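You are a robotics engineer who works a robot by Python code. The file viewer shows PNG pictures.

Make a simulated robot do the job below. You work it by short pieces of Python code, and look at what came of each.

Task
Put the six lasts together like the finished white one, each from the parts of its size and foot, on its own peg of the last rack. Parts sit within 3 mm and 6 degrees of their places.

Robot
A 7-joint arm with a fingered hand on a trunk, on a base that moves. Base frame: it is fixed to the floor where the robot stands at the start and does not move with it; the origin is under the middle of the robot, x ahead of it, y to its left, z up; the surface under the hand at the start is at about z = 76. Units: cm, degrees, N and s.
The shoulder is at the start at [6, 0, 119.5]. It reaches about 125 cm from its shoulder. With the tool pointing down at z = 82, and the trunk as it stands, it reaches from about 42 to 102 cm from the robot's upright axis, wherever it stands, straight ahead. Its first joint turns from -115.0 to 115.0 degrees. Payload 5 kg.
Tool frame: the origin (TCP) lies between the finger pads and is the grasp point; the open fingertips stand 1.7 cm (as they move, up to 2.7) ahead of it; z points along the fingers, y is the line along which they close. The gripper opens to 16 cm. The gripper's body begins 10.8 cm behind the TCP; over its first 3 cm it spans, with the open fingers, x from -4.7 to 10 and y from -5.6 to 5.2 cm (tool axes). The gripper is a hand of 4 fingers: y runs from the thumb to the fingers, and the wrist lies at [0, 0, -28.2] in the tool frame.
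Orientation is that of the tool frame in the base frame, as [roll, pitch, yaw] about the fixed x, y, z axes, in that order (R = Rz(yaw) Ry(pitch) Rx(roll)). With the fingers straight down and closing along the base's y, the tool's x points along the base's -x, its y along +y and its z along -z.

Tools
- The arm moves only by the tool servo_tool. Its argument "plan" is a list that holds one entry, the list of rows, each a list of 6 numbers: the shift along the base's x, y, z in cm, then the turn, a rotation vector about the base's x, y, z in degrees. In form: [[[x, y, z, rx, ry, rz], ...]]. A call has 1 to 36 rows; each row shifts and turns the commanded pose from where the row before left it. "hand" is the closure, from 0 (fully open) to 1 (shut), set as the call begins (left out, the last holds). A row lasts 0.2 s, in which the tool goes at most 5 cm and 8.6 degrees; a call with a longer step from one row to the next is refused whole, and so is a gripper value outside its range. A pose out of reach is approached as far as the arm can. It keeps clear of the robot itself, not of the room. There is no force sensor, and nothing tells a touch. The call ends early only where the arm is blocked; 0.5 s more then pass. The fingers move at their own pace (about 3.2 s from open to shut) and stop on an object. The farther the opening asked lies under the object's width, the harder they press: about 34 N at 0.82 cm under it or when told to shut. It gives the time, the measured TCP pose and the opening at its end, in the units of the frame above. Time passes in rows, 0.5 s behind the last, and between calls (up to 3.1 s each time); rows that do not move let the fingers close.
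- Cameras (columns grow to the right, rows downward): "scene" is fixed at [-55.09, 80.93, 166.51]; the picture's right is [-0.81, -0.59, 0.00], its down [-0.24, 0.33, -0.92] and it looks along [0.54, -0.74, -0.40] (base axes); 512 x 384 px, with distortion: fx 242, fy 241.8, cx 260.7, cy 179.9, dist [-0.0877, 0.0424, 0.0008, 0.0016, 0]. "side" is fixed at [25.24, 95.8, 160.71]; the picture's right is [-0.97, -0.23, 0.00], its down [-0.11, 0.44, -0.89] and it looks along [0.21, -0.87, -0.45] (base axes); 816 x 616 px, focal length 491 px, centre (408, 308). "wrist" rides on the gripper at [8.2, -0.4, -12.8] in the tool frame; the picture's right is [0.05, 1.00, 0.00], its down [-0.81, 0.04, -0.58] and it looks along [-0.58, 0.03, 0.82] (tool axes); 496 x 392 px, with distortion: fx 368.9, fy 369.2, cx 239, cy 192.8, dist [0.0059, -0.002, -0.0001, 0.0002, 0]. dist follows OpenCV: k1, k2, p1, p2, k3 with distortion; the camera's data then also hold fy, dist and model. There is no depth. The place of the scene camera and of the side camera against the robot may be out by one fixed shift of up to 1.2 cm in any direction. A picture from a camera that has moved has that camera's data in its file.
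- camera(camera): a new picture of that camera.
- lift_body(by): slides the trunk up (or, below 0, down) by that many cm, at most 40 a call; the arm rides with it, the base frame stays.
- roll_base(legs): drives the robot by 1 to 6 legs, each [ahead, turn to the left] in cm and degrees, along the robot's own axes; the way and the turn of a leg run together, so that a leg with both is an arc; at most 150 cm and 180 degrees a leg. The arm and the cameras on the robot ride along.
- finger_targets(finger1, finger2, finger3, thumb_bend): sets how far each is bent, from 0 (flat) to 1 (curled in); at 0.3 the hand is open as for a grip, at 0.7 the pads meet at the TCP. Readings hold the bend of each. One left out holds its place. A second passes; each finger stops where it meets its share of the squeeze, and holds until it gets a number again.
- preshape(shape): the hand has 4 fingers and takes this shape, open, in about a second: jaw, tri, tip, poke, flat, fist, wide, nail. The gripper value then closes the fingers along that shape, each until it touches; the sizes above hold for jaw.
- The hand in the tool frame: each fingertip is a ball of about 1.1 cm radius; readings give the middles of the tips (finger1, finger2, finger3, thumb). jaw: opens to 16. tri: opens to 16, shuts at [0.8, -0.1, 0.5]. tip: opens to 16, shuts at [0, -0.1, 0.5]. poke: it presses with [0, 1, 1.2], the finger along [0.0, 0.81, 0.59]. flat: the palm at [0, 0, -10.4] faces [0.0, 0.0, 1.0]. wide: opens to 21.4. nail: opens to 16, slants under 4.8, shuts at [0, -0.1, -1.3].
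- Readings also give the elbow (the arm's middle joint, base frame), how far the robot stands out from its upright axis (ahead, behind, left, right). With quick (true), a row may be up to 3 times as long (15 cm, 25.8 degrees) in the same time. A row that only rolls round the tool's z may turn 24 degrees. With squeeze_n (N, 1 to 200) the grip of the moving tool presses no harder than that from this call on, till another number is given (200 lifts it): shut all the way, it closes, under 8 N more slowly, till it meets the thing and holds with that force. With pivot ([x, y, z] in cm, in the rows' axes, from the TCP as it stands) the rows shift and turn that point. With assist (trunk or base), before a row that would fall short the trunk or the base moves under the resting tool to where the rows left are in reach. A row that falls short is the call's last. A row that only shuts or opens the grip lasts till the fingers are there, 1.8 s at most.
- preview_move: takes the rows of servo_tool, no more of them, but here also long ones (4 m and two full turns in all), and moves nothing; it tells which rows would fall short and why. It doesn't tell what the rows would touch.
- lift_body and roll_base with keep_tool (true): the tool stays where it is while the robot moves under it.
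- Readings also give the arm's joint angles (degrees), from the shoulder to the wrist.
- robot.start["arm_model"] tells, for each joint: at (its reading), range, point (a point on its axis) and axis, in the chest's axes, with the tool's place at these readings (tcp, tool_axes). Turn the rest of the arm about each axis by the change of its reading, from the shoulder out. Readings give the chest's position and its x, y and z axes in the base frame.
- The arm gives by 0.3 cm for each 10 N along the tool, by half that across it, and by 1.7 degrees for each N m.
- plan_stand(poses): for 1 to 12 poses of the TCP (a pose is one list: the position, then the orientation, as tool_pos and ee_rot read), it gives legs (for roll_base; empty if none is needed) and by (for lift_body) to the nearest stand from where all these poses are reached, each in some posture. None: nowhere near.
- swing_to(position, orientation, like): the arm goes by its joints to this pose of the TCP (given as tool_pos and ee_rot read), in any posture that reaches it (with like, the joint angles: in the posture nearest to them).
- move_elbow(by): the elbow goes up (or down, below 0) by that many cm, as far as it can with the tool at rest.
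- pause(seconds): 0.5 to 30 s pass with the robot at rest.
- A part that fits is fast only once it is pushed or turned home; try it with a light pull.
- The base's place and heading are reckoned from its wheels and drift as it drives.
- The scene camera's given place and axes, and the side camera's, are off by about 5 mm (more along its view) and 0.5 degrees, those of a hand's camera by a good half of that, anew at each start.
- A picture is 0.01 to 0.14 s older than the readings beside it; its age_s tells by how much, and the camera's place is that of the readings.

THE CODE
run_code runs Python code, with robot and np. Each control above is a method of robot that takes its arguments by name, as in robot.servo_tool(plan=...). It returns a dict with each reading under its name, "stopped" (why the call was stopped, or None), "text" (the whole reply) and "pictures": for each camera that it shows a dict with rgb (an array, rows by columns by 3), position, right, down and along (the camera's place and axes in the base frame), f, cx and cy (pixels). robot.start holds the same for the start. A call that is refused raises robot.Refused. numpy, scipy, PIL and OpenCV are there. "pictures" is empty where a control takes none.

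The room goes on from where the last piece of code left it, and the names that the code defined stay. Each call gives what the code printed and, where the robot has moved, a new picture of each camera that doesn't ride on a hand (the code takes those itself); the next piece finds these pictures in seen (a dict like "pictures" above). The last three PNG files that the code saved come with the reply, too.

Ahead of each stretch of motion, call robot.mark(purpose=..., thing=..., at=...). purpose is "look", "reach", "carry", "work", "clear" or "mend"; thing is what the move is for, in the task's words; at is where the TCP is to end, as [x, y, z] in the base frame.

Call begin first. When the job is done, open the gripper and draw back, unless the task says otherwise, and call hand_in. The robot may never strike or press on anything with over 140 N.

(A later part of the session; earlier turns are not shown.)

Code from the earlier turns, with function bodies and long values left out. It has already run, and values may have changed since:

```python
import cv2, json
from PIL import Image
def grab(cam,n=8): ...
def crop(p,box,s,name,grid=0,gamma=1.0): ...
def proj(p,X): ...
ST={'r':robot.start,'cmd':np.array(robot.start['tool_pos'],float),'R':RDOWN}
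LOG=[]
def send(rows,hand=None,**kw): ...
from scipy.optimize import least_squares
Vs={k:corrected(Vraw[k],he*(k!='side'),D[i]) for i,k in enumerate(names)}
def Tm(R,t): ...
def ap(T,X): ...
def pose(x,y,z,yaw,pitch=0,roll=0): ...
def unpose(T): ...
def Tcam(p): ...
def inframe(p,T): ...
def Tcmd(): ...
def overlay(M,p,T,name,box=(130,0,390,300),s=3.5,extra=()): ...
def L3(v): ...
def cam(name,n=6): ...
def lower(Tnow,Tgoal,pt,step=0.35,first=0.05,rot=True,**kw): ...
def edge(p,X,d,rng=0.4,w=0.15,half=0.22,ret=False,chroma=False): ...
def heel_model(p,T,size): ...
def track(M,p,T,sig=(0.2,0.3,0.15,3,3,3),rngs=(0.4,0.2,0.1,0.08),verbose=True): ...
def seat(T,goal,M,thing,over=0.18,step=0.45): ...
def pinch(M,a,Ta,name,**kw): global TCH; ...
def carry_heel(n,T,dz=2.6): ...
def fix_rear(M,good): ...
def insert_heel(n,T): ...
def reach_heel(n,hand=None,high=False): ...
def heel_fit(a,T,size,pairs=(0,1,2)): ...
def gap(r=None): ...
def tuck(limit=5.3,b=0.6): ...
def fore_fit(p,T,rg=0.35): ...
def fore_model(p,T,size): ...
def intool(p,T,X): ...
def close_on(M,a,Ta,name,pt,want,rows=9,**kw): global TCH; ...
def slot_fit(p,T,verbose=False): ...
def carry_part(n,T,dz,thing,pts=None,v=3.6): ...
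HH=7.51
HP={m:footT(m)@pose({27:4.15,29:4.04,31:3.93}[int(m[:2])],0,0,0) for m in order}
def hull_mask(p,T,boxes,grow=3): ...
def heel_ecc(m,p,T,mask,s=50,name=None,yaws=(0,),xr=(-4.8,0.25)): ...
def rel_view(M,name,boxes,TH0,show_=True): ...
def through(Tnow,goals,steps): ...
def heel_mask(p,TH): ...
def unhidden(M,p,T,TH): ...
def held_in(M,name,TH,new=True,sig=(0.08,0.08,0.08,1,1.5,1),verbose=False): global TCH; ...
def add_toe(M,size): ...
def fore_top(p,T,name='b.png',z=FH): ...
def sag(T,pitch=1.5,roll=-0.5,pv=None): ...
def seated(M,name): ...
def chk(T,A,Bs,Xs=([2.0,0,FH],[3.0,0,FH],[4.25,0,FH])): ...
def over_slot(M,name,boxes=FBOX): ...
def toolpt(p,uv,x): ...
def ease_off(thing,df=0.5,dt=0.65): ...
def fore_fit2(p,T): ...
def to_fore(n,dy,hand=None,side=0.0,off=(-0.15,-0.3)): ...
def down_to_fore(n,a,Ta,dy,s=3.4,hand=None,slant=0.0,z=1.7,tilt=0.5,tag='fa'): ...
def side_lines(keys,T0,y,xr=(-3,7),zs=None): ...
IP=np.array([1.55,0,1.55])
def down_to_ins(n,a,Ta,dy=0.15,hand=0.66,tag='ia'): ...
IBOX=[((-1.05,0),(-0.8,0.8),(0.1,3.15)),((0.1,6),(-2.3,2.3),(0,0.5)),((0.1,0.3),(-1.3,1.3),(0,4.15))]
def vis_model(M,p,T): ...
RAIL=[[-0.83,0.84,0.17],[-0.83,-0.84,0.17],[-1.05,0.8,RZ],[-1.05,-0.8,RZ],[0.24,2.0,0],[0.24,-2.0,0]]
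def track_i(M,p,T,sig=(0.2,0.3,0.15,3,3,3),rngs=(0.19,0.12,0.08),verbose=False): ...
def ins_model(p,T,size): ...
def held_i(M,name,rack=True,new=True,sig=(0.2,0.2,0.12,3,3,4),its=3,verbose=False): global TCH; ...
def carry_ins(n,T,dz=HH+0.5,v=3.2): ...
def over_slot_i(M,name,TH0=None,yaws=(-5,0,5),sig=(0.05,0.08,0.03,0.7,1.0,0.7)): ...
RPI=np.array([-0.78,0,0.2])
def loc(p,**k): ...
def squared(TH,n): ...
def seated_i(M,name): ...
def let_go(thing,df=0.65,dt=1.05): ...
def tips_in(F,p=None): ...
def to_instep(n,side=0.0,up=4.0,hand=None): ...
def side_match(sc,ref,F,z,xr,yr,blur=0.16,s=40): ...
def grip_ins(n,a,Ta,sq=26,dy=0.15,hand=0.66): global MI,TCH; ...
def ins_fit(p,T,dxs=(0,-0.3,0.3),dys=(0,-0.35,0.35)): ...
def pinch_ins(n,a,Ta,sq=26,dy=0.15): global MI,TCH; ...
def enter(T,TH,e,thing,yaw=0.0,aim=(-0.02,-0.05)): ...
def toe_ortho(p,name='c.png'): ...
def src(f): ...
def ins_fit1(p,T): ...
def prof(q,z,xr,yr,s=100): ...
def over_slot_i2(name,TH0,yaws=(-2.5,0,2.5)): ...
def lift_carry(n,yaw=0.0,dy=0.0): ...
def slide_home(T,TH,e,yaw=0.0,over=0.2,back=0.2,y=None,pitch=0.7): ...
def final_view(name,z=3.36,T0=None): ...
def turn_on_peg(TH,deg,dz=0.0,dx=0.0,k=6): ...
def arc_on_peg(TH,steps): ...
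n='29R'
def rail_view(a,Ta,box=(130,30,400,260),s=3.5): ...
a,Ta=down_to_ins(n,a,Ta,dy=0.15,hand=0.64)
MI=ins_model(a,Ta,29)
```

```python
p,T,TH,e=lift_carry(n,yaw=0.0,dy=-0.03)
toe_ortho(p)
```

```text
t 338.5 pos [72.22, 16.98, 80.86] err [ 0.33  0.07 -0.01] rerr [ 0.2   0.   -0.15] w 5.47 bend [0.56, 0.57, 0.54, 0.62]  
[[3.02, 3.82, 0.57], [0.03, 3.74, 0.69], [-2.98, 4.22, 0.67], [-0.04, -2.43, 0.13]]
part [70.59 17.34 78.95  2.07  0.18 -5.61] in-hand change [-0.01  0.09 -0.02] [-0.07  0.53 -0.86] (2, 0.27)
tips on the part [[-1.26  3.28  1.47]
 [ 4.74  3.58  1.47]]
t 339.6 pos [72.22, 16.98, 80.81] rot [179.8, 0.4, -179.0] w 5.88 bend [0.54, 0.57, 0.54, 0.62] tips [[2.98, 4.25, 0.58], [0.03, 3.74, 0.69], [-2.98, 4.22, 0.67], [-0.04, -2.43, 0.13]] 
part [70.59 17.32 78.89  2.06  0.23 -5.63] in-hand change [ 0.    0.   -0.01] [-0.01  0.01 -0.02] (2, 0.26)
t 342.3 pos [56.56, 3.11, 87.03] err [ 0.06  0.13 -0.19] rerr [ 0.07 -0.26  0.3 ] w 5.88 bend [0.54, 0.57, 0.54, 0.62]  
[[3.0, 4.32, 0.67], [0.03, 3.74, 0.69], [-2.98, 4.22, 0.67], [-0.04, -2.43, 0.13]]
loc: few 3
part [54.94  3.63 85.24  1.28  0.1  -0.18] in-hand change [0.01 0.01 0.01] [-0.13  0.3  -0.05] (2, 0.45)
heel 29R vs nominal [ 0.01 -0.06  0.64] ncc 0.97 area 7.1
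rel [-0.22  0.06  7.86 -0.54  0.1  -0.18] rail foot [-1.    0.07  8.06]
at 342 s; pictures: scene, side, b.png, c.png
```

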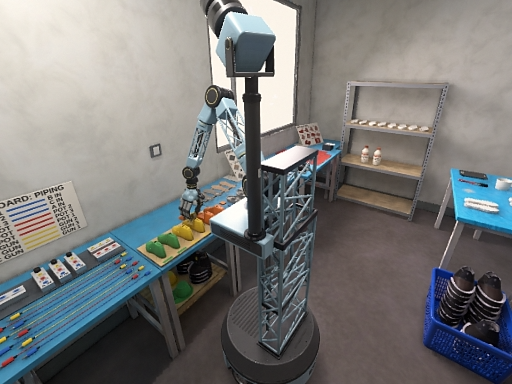

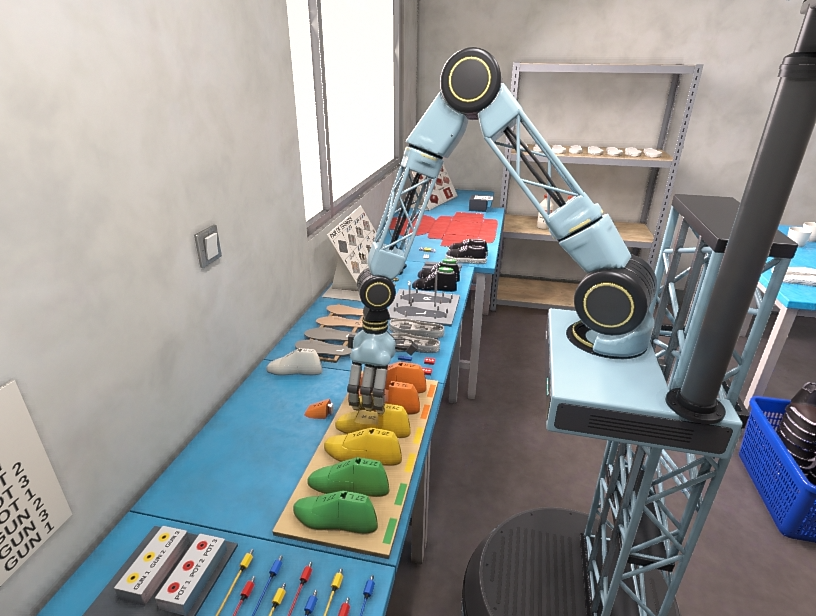

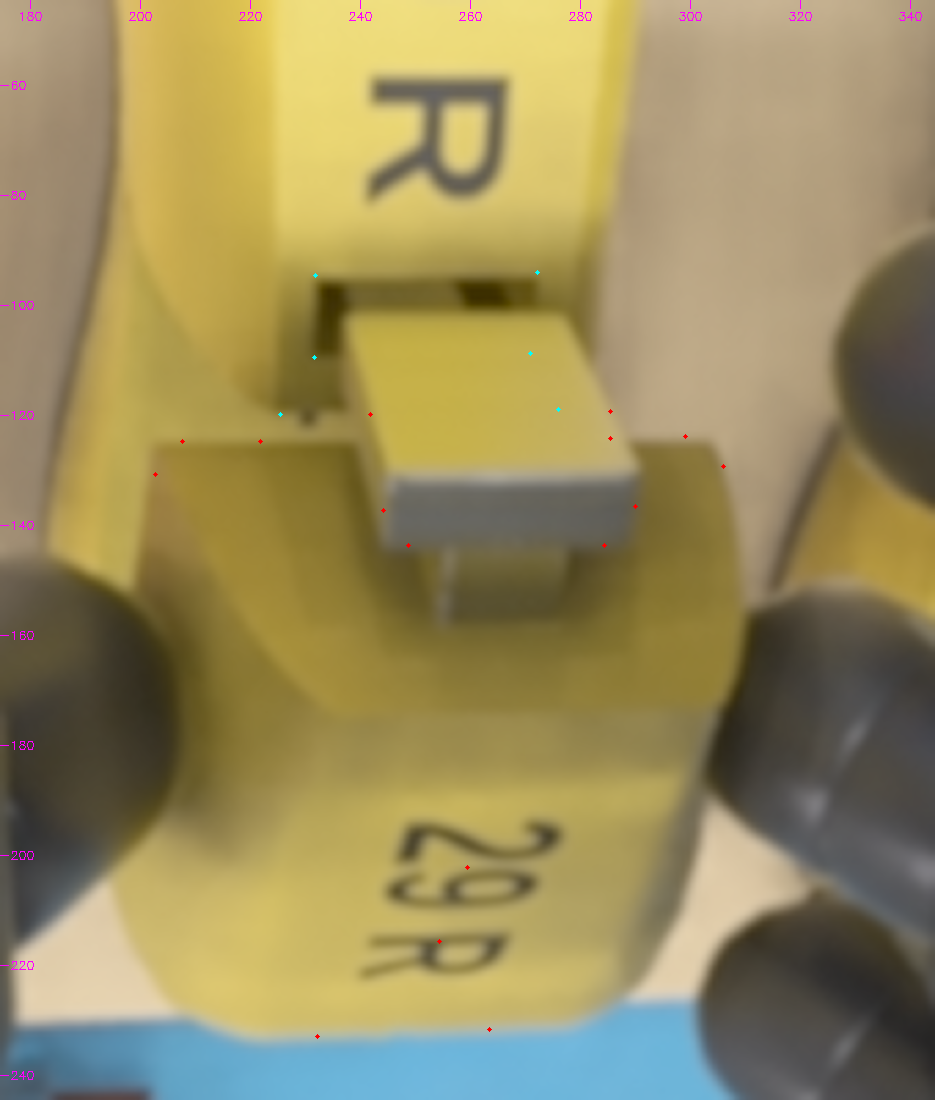

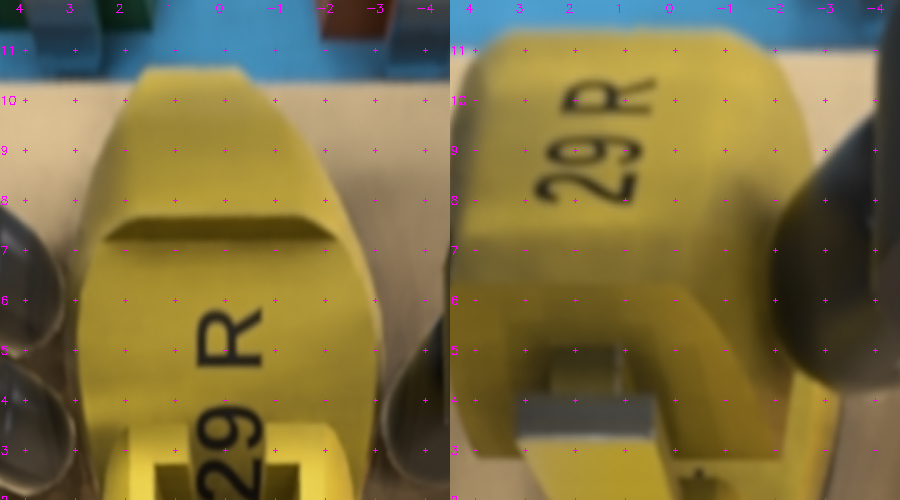

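```python
robot.mark(purpose='work',thing='instep 29 R',at=L3(ST['cmd']-[0,0,e[2]-3.36]))
lower(T,TH@pose(-0.05,-0.04,HH-1.0,0),RPI,step=0.27,first=0.02,rot=False)
p,T,TH,e=over_slot_i(MI,'ie'+n,TH,(0,),sig=(0.1,0.1,0.08,1.5,3,1.5)); toe_ortho(p)
```

```text
shift [ 0.17 -0.11 -1.35] turn [0. 0. 0.]
t 343.8 pos [56.9, 2.88, 85.76] err [ 0.23  0.01 -0.11] rerr [ 0.06 -0.06  0.2 ] w 5.81 bend [0.54, 0.57, 0.54, 0.63]  
loc 7 [ 0.03 -0.1   0.   -0.05 -0.03 -0.03] rms px 0.49
coarse failed (array([264.02, 214.41]), np.float32(0.31136483))
part [55.28  3.39 83.55  3.4  -1.68  1.65] in-hand change [ 0.03  0.1  -0.37] [ 2.25 -1.8   1.87] (0, 0.7)
heel 29R vs nominal [-0.02 -0.23 -0.45] ncc 0.98 area 6.3
rel [ 0.13 -0.02  6.17  2.68 -1.68  1.65] rail foot [-0.65 -0.06  6.35]
at 344 s; pictures: scene, side, b.png, c.png
```

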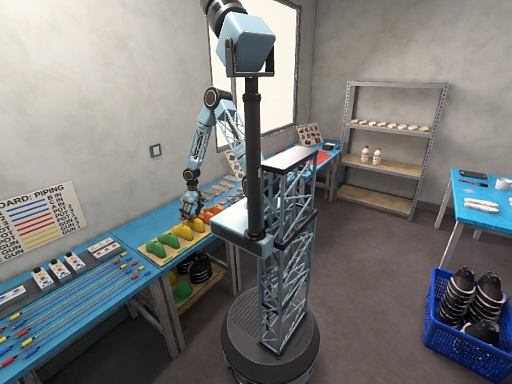

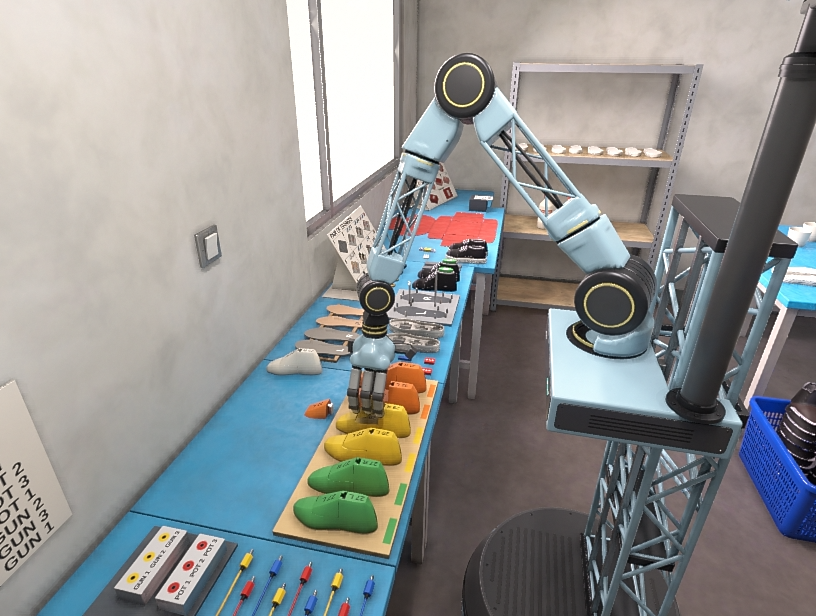

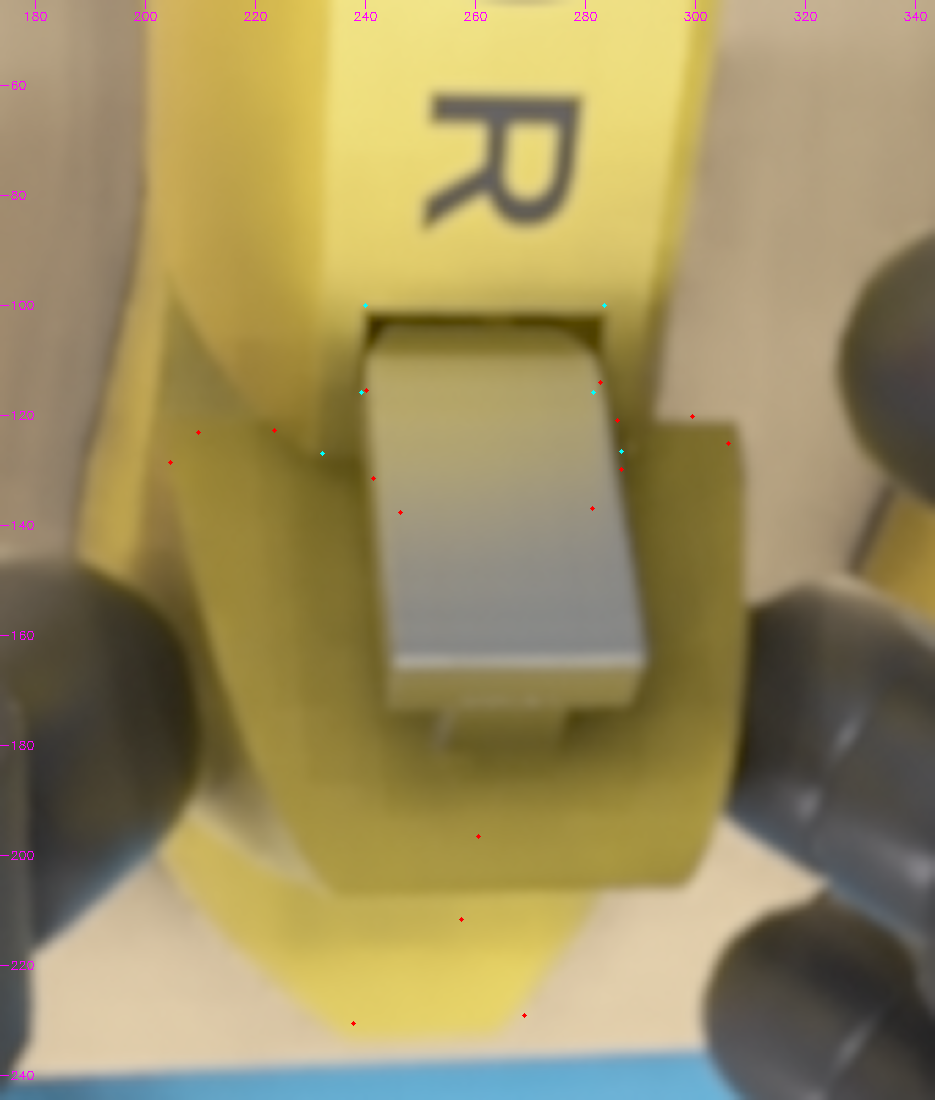

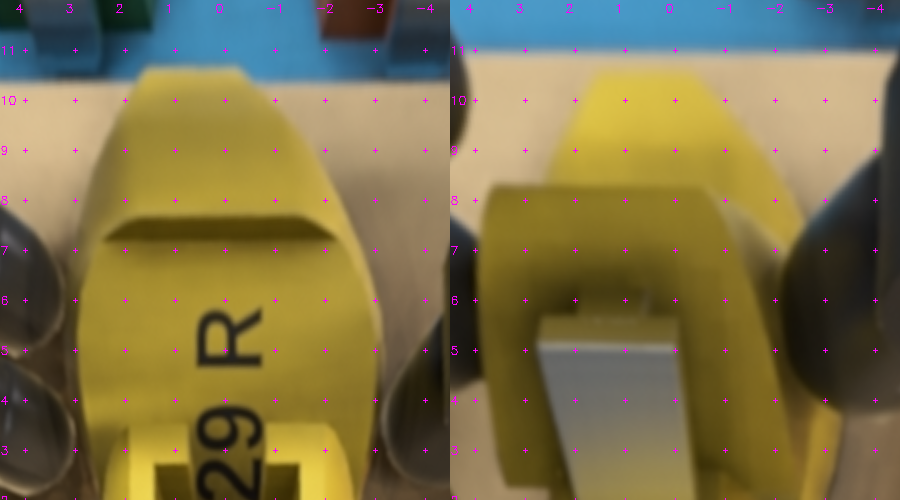

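```python
p=Vs['ie'+n]; p0=Vs['ic'+n]
A=crop(p,(190,80,330,230),7,'a.png',10,0.8); B=crop(p0,(190,80,330,230),7,'b.png',10,0.8)
print(ST['r']['fingertips'], LOG[-2][2]['fingertips'])
s=grab('side',8); crop(s,(320,370,420,450),9,'c.png',10,0.8);
```

```text
[[3.0, 4.32, 0.67], [0.0, 3.59, 0.69], [-2.98, 4.22, 0.67], [-0.02, -2.39, 0.12]] [[3.0, 4.32, 0.67], [0.03, 3.74, 0.69], [-2.98, 4.22, 0.67], [-0.04, -2.43, 0.13]]
at 344 s; pictures: a.png, b.png, c.png
```

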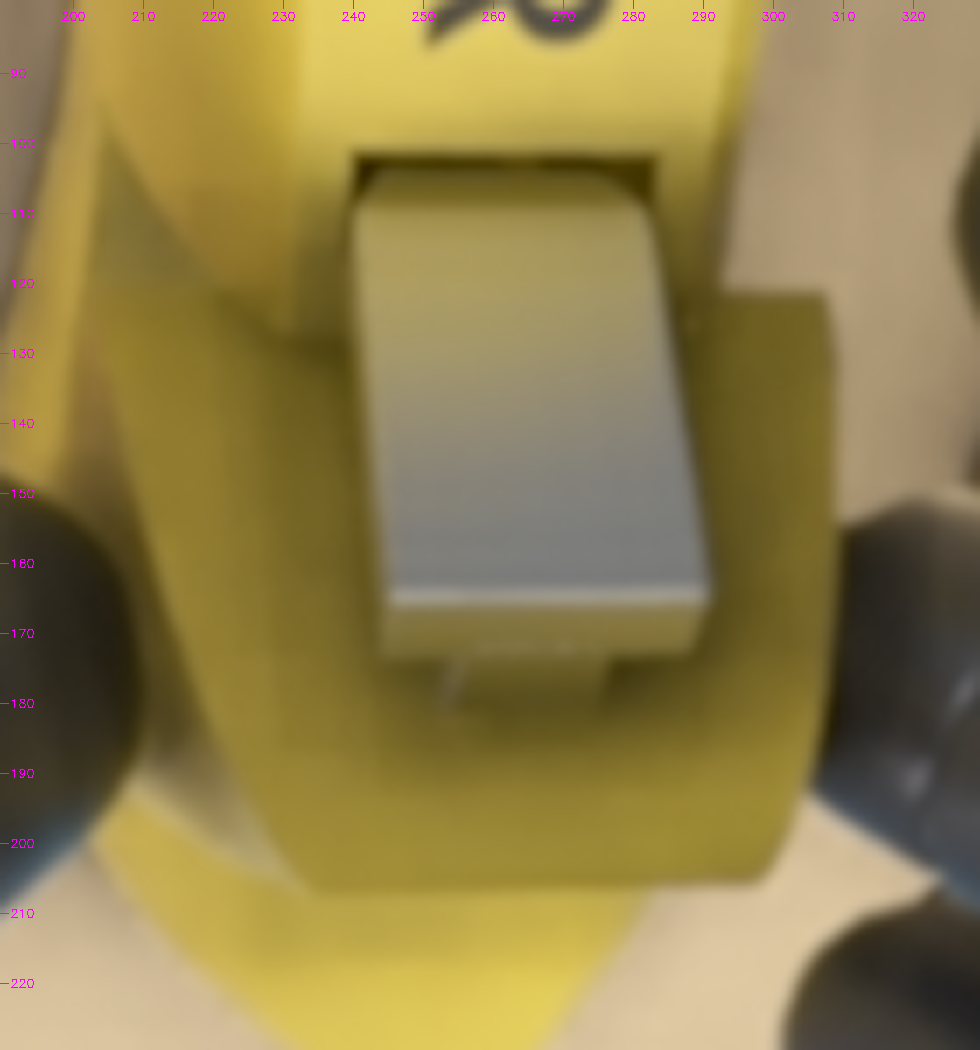

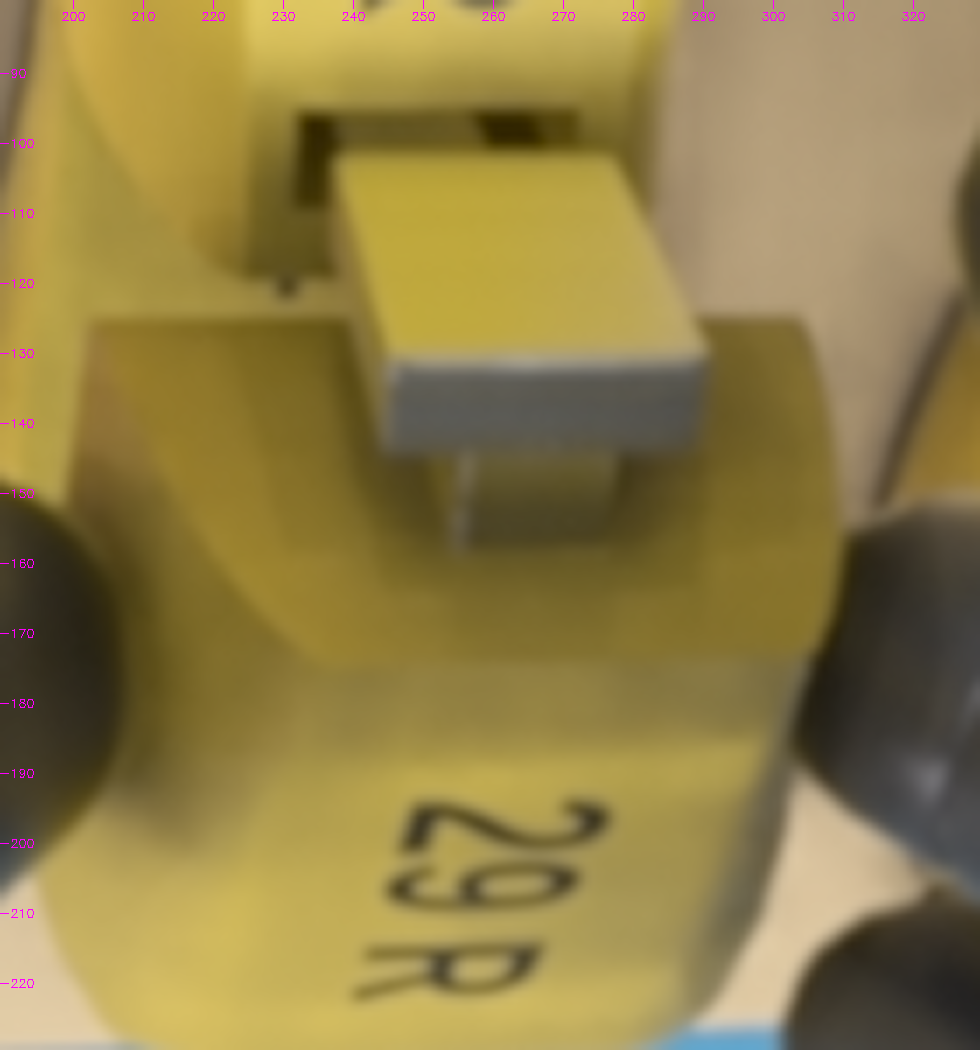

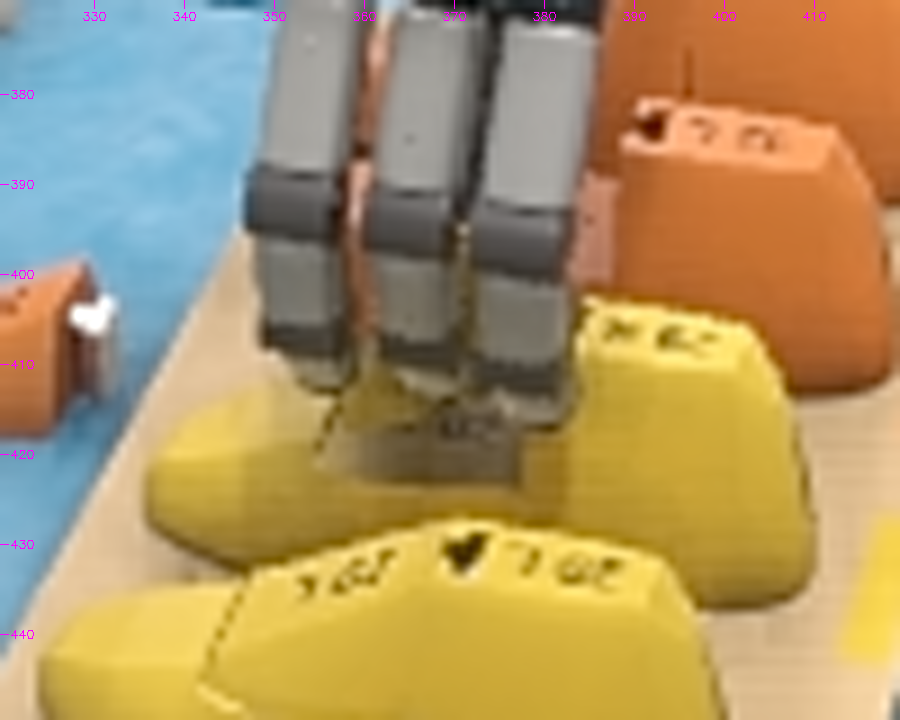

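```python
Tc0=Tcam(p0)
# pose before the contact, from the printed fit
T0=pose(54.94,3.63,85.24,1.28,0.1,-0.18); TCH0=np.linalg.inv(Tc0)@T0
def back(p,T,uv,axis,val):
    q=inframe(p,T); oth=[i for i in range(3) if i!=axis]
    def f(x):
        X=np.zeros(3); X[axis]=val; X[oth]=x; return proj(q,X)-uv
    x=least_squares(f,[0,1.]).x; X=np.zeros(3); X[axis]=val; X[oth]=x; return X
F=[((244.5,131),(244.8,165.5),2,3.15),((290.8,130.3),(291.2,165),2,3.15),((243.8,144.3),(243.8,173.3),2,3.15),((288.8,143.8),(288.7,172.6),2,3.15),
   ((304.3,124.8),(307.5,121.2),2,0.17),((235,174.3),(234,207.3),0,0.05),((302,173.5),(299,205.7),0,0.05),((237.2,101.7),(240,109),0,-1.05),((277.3,101.5),(282,108.8),0,-1.05)]
X3=np.array([back(p0,T0,np.array(f[0]),f[2],f[3]) for f in F]); U=np.array([f[1] for f in F]); print(X3)
Tp=Tcam(p)@TCH0
def mk(x): return Tp@Tm(np.eye(3),IP)@pose(*x)@Tm(np.eye(3),-IP)
def res(x): return np.r_[((proj(p,ap(mk(x),X3))-U)*np.array([1,1,1,1,1,1,.4,1,1])[:,None]).ravel(),x[:3]/0.25,x[3]/4,x[5]/4]
sl=least_squares(res,[0,0,0,0,25,0]); print(sl.x,res(sl.x)); T1=mk(sl.x)
e1=np.linalg.inv(TH)@T1; print('rel',unpose(e1))
for X in ([-1.05,0,0.6],[-0.9,0,0.17],[-0.66,0,0.17],[-0.52,0,0.6],[0.2,0,0.17],[0.05,0,0.5],[6,0,0.17],IP): print(X,ap(e1,X))
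print(tips_in(TH,p)); print(tips_in(T1,p))
```

```text
[[-1.01 -0.79  3.15]
 [-1.02  0.78  3.15]
 [-0.51 -0.79  3.15]
 [-0.5   0.78  3.15]
 [ 0.26  2.17  0.17]
 [ 0.05 -1.17  4.14]
 [ 0.05  1.07  4.19]
 [-1.05 -0.81  0.77]
 [-1.05  0.76  0.78]]
[-0.04 -0.07 -0.09 -1.06 24.14 -0.42] [ 0.47 -0.31  0.83 -0.49 -0.13  0.09 -0.1   0.23  0.38 -0.72 -0.58 -0.3  -0.46  0.41 -0.67  0.46  0.02  0.91 -0.17 -0.29 -0.37 -0.26 -0.1 ]
rel [-0.49 -0.16  7.28 -0.74 24.25 -0.67]
[-1.05, 0, 0.6] [-1.2  -0.15  8.26]
[-0.9, 0, 0.17] [-1.24 -0.15  7.8 ]
[-0.66, 0, 0.17] [-1.02 -0.15  7.7 ]
[-0.52, 0, 0.6] [-0.72 -0.15  8.04]
[0.2, 0, 0.17] [-0.24 -0.16  7.35]
[0.05, 0, 0.5] [-0.24 -0.16  7.71]
[6, 0, 0.17] [ 5.05 -0.23  4.97]
[1.55 0.   1.55] [ 1.56 -0.17  8.05]
[[-1.23  3.65  7.99]
 [ 1.77  2.9   7.94]
 [ 4.75  3.5   8.06]
 [ 1.74 -3.11  7.91]]
[[-1.01  3.8   0.37]
 [ 1.75  3.08  1.55]
 [ 4.42  3.7   2.89]
 [ 1.81 -2.93  1.48]]
at 344 s; pictures: none, as the robot has not moved
```

```python
Hn=ap(TH,[0,0,HH]); uH=proj(p,Hn); print('heel edge px',uH)
uv=uH+[0,1.0]
Xb=back(p,T1,uv,0,0.03); Pw=ap(T1,Xb); Pe=back(p,TH,uv,2,HH); print('on part',Xb,'on heel',Pe,'gap along ray',ap(TH,Pe)-Pw)
ray=(Pw-p['position']); ray/=np.linalg.norm(ray); print(ray)
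for s_ in (0.2,0.3,0.4,0.5):
    T2=Tm(np.eye(3),ray*s_)@T1; e2=np.linalg.inv(TH)@T2
    print(s_,'heel edge in part',ap(np.linalg.inv(e2),[Pe[0],0,HH]),'lip back edge',ap(np.linalg.inv(e2),[-0.45,0,HH]),'slot back',ap(np.linalg.inv(e2),[-1.08,0,HH]),'pinch',ap(e2,IP),'tips',tips_in(T2,p)[[1,3]].round(2).tolist())
# foot tip, seen now
print('foot silhouette', back(p,T1,np.array([261,103.5]),0,-0.83), back(p,T1,np.array([261,103.5]),2,0.17),back(p,T1,np.array([261,103.5]),2,0.0))
pv=robot.preview_move(plan=[[[-0.3,0,1.3,0,-24,0],[0,0,-3.3,0,0,0]]]); print(pv['text'])
```

```text
heel edge px [259.56 126.77]
on part [0.03 0.09 0.73] on heel [0.04 0.   7.51] gap along ray [ 0.21  0.08 -0.42]
[ 0.44  0.17 -0.88]
0.2 heel edge in part [0.24 0.13 0.56] lip back edge [-0.21  0.13  0.36] slot back [-0.79  0.12  0.1 ] pinch [ 1.65 -0.14  7.88] tips [[1.6, 3.04, 1.67], [1.66, -2.97, 1.6]]
0.3 heel edge in part [0.16 0.11 0.62] lip back edge [-0.29  0.11  0.42] slot back [-0.86  0.1   0.16] pinch [ 1.69 -0.12  7.79] tips [[1.53, 3.02, 1.74], [1.58, -2.98, 1.67]]
0.4 heel edge in part [0.09 0.1  0.68] lip back edge [-0.36  0.09  0.48] slot back [-0.94  0.09  0.22] pinch [ 1.73 -0.11  7.7 ] tips [[1.45, 3.01, 1.8], [1.51, -3.0, 1.73]]
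0.5 heel edge in part [0.01 0.08 0.75] lip back edge [-0.44  0.07  0.54] slot back [-1.02  0.07  0.28] pinch [ 1.78 -0.09  7.61] tips [[1.37, 2.99, 1.86], [1.43, -3.02, 1.79]]
foot silhouette [-0.83  0.07  0.28] [-0.71  0.1   0.17] [-0.53  0.14  0.  ]
every row is in reach
fingertips at the last pose, as now bent (base frame): [[53.9, 7.2, 82.3], [56.7, 6.5, 83.4], [59.3, 7.1, 84.7], [56.7, 0.5, 83.3]]
at 344 s; pictures: scene, side
```

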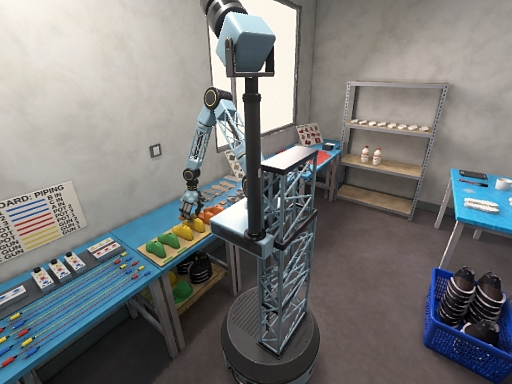

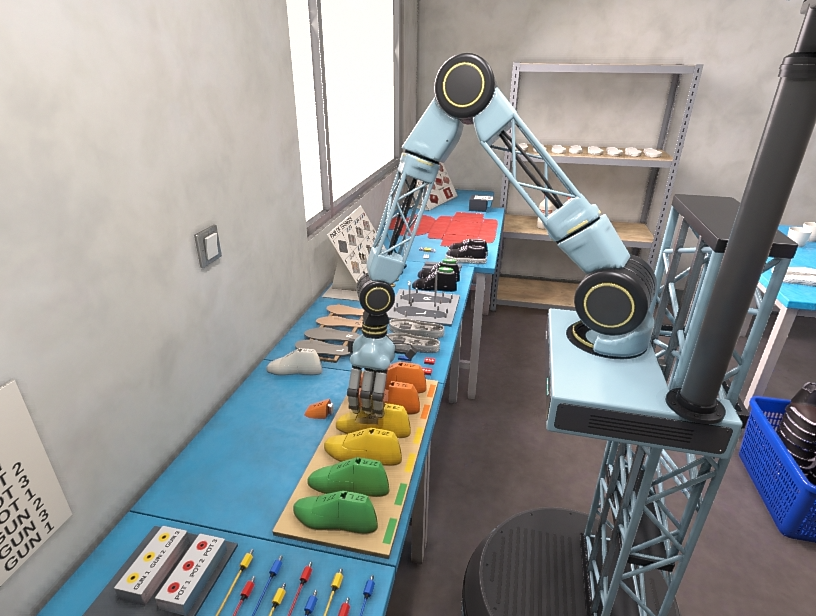

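```python
T2=Tm(np.eye(3),ray*0.4)@T1; e2=np.linalg.inv(TH)@T2; print(unpose(e2))
TCH=np.linalg.inv(Tcam(p))@T2
hp=ap(np.linalg.inv(e2),[0.04,0,HH]); u2=unpose(e2); goals=[]
for f in (0.08,0.24,0.44,0.64,0.82,0.95,1.0):
    Rg=pose(0,0,0,u2[3]*(1-f),u2[4]*(1-f),u2[5]*(1-f))[:3,:3]
    at=np.array([0.04+0.14*min(1,f*1.6),0.03*f,HH+0.06*np.sin(np.pi*f)-0.06*f]); goals.append(TH@Tm(Rg,at-Rg@hp))
print(unpose(np.linalg.inv(TH)@goals[-1]))
G=goals[-1]@np.linalg.inv(T2)@Tcmd()
robot.mark(purpose='mend',thing='instep 29 R',at=L3(G[:3,3]))
r=through(T2,goals,[1]*7); print(r['fingertips'],r['joint angles'])
p=loc(cam('ig'+n)); Vs['ig'+n]=p
A=crop(p,(180,80,340,260),6,'a.png',10,0.8)
T=Tcam(p)@TCH
for X in X3:
    u=proj(p,ap(T,X)); cv2.circle(A,(int((u[0]-180+.5)*6),int((u[1]-80+.5)*6)),2,(255,0,0),-1)
for X in [[-1.12,.84,HH],[-1.12,-.84,HH],[0,1.1,HH],[0,-1.1,HH]]:
    u=proj(p,ap(TH,X)); cv2.circle(A,(int((u[0]-180+.5)*6),int((u[1]-80+.5)*6)),2,(0,255,255),-1)
Image.fromarray(A).save('a.png'); print(unpose(np.linalg.inv(TH)@T))
```

```text
[-0.32 -0.1   6.92 -0.74 24.25 -0.67]
[ 0.1  -0.07  6.77  0.    0.    0.  ]
t 345.5 pos [56.65, 2.83, 86.21] err [ 0.37 -0.07 -0.12] rerr [0.01 0.09 0.07] w 5.78 bend [0.54, 0.57, 0.54, 0.63]  
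[[3.0, 4.32, 0.67], [0.0, 3.59, 0.69], [-2.98, 4.22, 0.67], [0.0, -2.26, 0.24]] [-5.2, 36.0, -6.1, 142.1, -23.6, -24.9, -67.3]
loc: few 2
[ 0.07  0.13  6.69 -0.06  0.11  0.08]
at 345 s; pictures: scene, side, a.png
```

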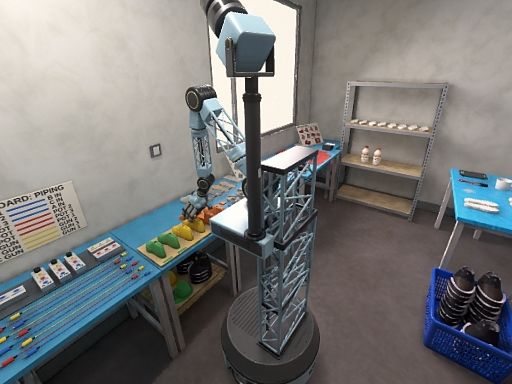

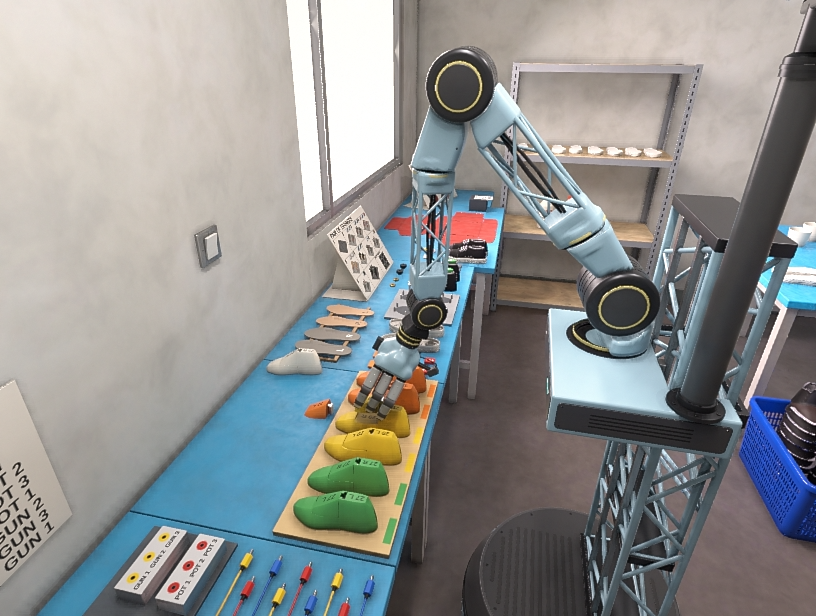

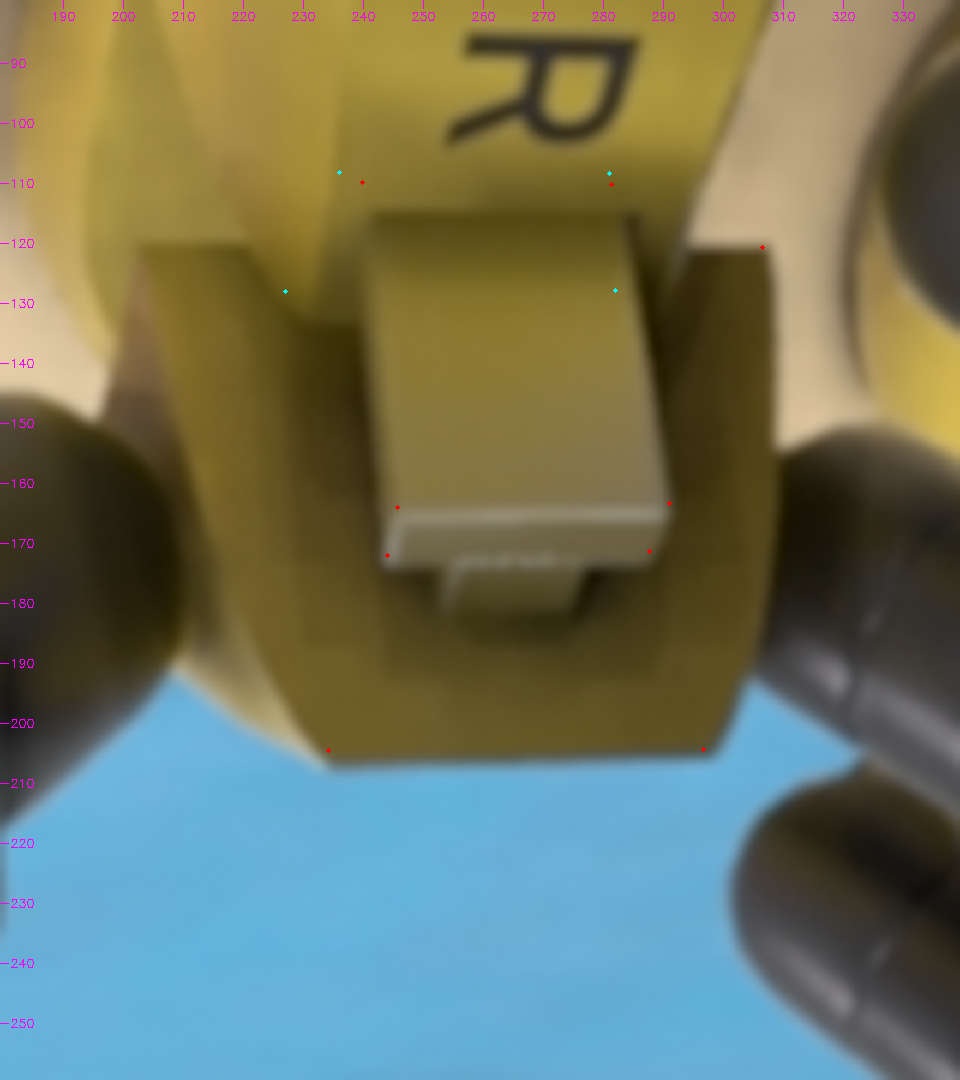

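```python
Xs=back(p,T,np.array([263,114.8]),0,-1.07); Xf=back(p,T,np.array([235,133.3]),0,0.02); print(Xs,Xf)
TH2=heel_ecc(n,p,HP[n],hull_mask(p,T,IBOX),yaws=(-3,0,3),xr=(-4.0,-1.0)); print(unpose(np.linalg.inv(TH2)@T))
print(tips_in(T,p)+[0,0,3.36])
pv=robot.preview_move(plan=[[[-0.1,0,-3.5,0,0.5,0]]]); print(pv['text'])
Image.fromarray(np.clip(p['rgb'],0,255).astype(np.uint8)).resize((992,784),Image.LANCZOS).save('b.png')
```

```text
[-1.07  0.03  1.02] [ 0.02 -0.92  1.01]
heel 29R vs nominal [ 0.27  0.02 -1.04] ncc 0.98 area 4.1
[-0.21 -0.13  6.69  0.53  0.11  0.08]
[[-1.31  3.73  3.98]
 [ 1.45  3.01  5.16]
 [ 4.11  3.63  6.5 ]
 [ 1.53 -2.86  4.99]]
every row is in reach
fingertips at the last pose, as now bent (base frame): [[53.6, 7.2, 81.3], [56.4, 6.5, 82.4], [59.1, 7.2, 83.7], [56.6, 0.6, 82.3]]
at 345 s; pictures: scene, side, b.png
```

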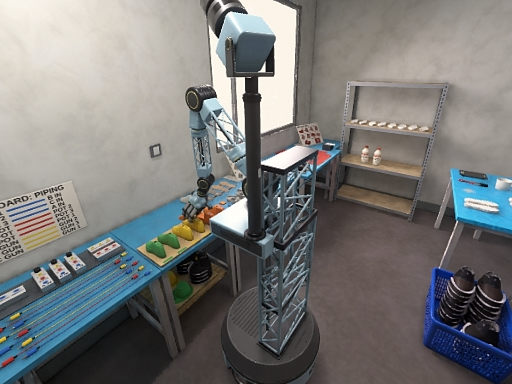

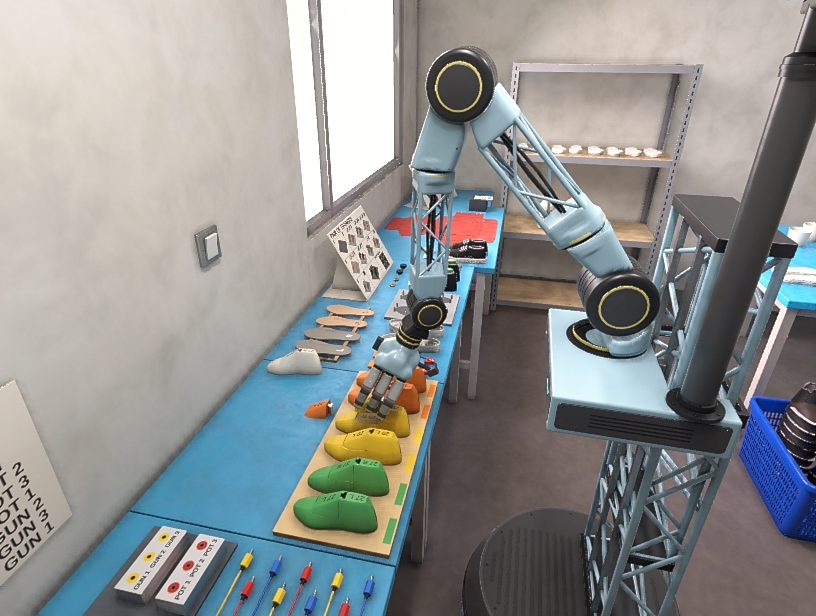

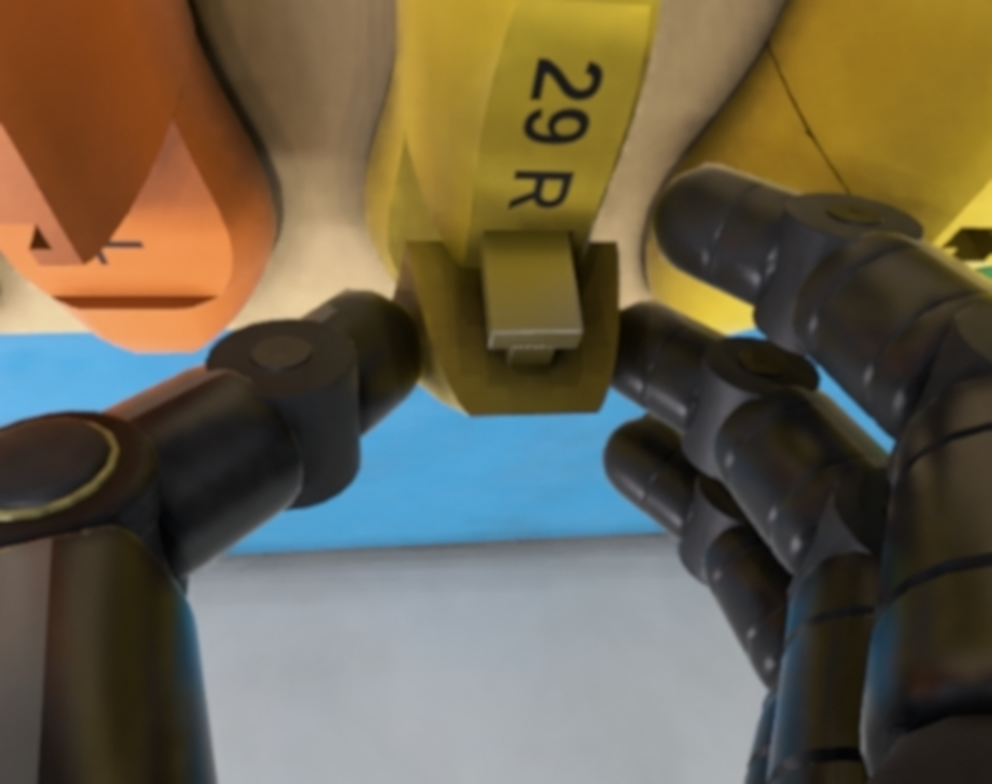

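```python
robot.mark(purpose='work',thing='instep 29 R',at=L3(ST['cmd']+[-0.17,0.06,-3.4]))
r=send([[0,0.02,-0.4,0,0.2,0.2],[-0.02,0.02,-0.55,0,0.2,0.2],[-0.02,0.02,-0.55,0,0.2,0.1],[-0.07,0,-0.5,0,0,0],[-0.06,0,-0.5,0,0,0],[0,0,-0.35,0,0,0],[0,0,-0.3,0,-0.1,0],[0,0,-0.25,0,-0.2,0]])
print(r['fingertips'])
p=loc(cam('if'+n)); Vs['if'+n]=p; T=Tcam(p)@TCH
TH2=heel_ecc(n,p,HP[n],np.zeros((392,496),np.uint8),yaws=(-3,0,3),xr=(-4.8,-1.0)); print(unpose(np.linalg.inv(TH2)@T))
A=crop(p,(170,100,350,280),5.5,'a.png',10,0.8)
for X in X3:
    u=proj(p,ap(T,X)); cv2.circle(A,(int((u[0]-170+.5)*5.5),int((u[1]-100+.5)*5.5)),2,(255,0,0),-1)
for X in [[-1.12,.84,HH],[-1.12,-.84,HH],[0,1.1,HH],[0,-1.1,HH]]:
    u=proj(p,ap(TH2,X)); cv2.circle(A,(int((u[0]-170+.5)*5.5),int((u[1]-100+.5)*5.5)),2,(0,255,255),-1)
Image.fromarray(A).save('a.png')
s=grab('side',12); crop(s,(320,370,420,470),9,'c.png',10,0.8);
```

```text
t 347.2 pos [56.32, 2.87, 82.97] err [ 0.21 -0.09  0.04] rerr [ 0.01  0.09 -0.03] w 5.76 bend [0.54, 0.57, 0.54, 0.63]  
[[3.0, 4.32, 0.67], [0.0, 3.59, 0.69], [-2.98, 4.22, 0.67], [0.0, -2.26, 0.24]]
loc: few 2
heel 29R vs nominal [-0.06 -0.02 -0.25] ncc 0.98 area 7.6
[-0.16 -0.08  3.33  0.09  0.64  0.15]
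at 347 s; pictures: scene, side, a.png, c.png
```

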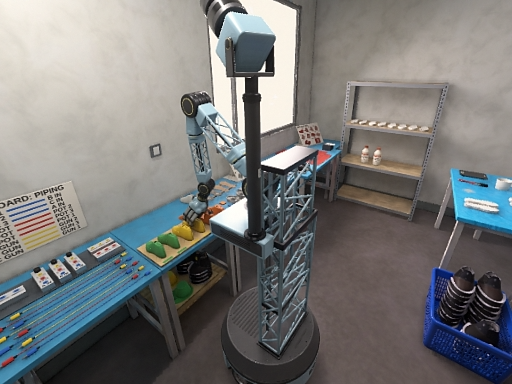

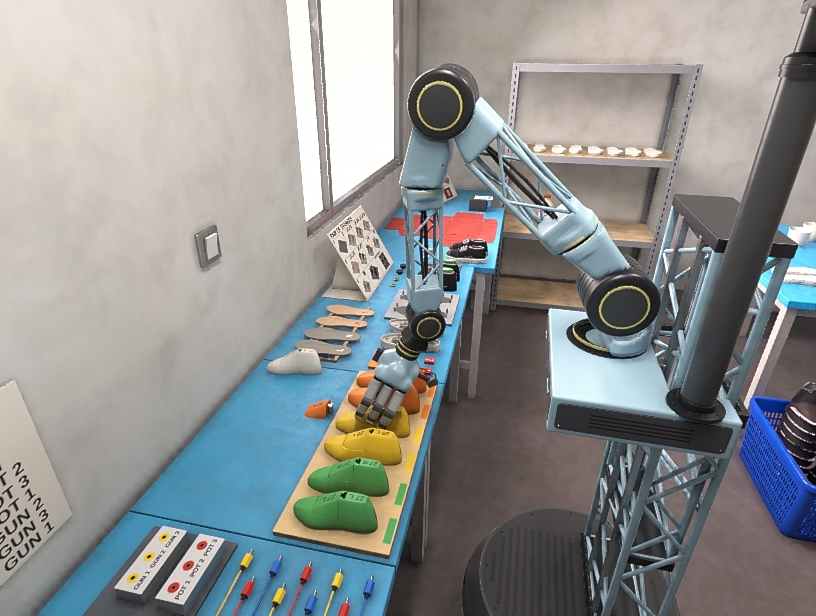

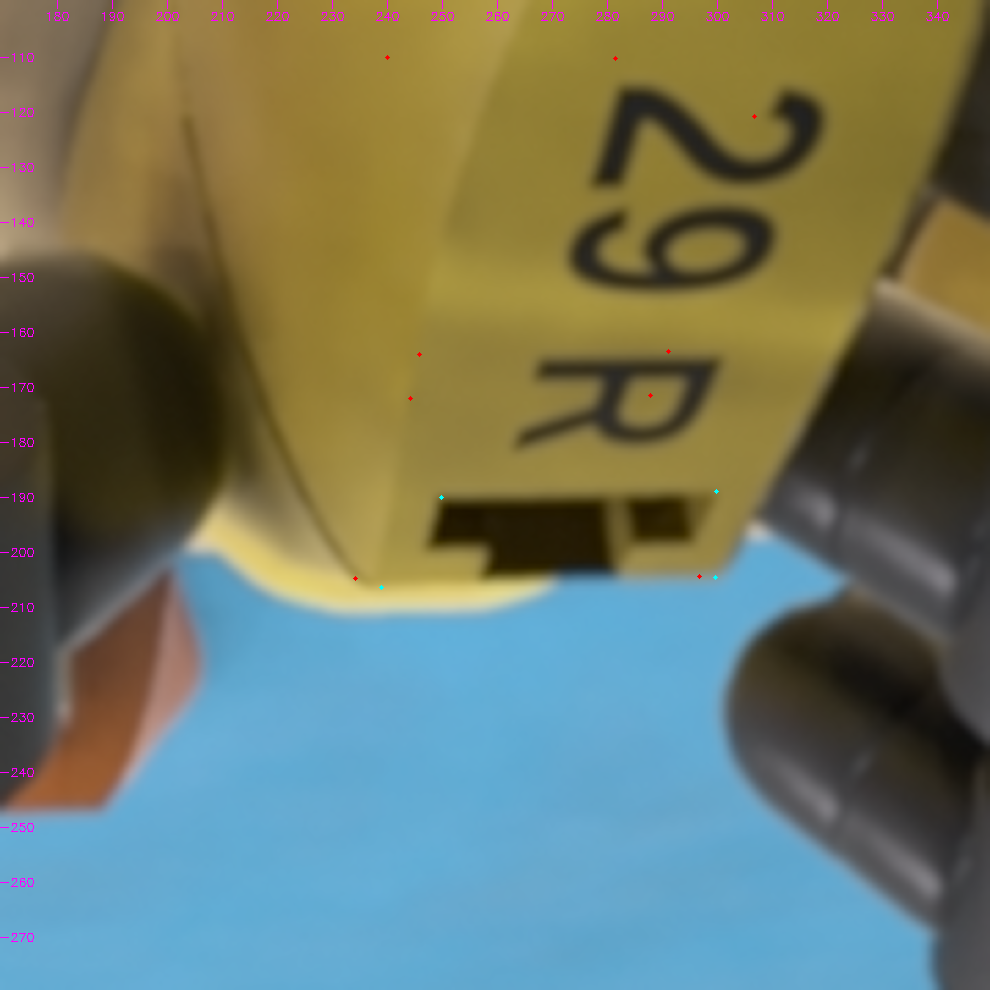

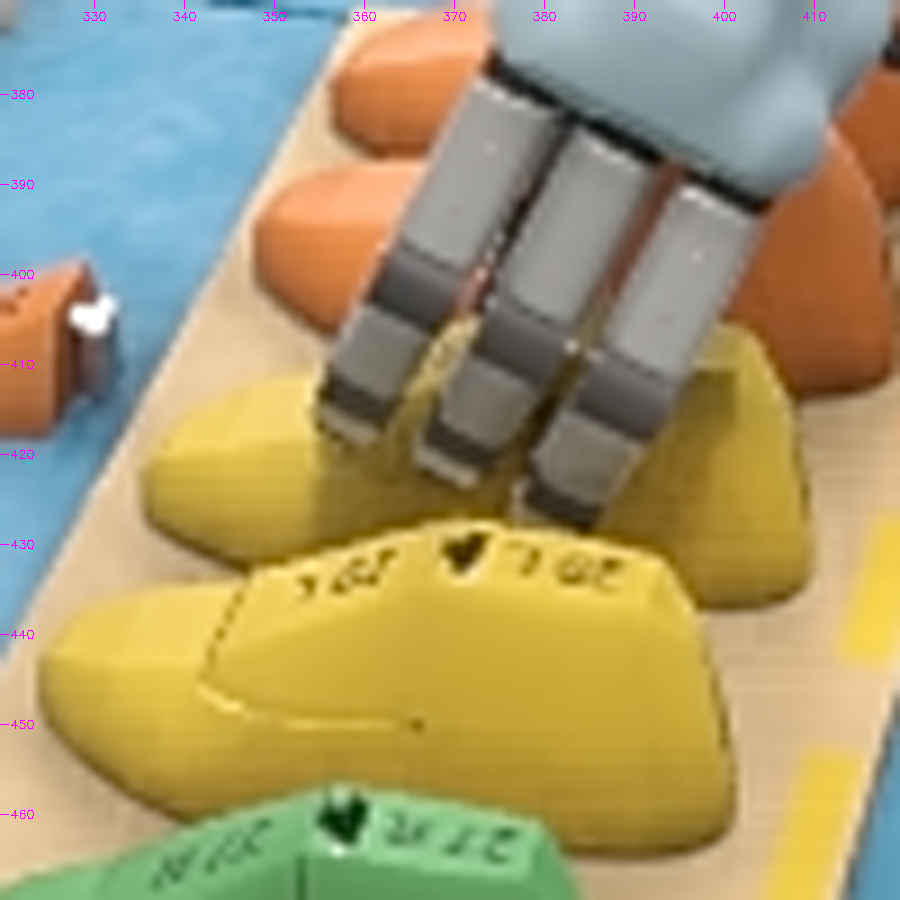

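```python
let_go('instep 29 R',0.7,1.1)
p=loc(cam('relI'+n)); Vs['relI'+n]=p
TH2=heel_ecc(n,p,HP[n],np.zeros((392,496),np.uint8),yaws=(-3,0,3),xr=(-4.8,-1.0)); print(tips_in(TH2,p))
A=crop(p,(150,60,350,250),5,'a.png',10,0.8)
```

```text
t 348.3 pos [56.35, 2.95, 82.79] rot [173.7, 24.4, -178.9] w 6.81 bend [0.54, 0.54, 0.54, 0.58] tips [[3.0, 4.32, 0.67], [0.03, 4.36, 0.61], [-2.98, 4.22, 0.67], [-0.02, -3.42, 0.36]] 
loc: few 3
heel 29R vs nominal [ 0.27  0.1  -0.15] ncc 0.94 area 7.6
[[-1.71  3.56  3.99]
 [ 0.97  3.59  5.27]
 [ 3.74  3.46  6.44]
 [ 1.27 -4.17  4.74]]
at 348 s; pictures: scene, side, a.png
```

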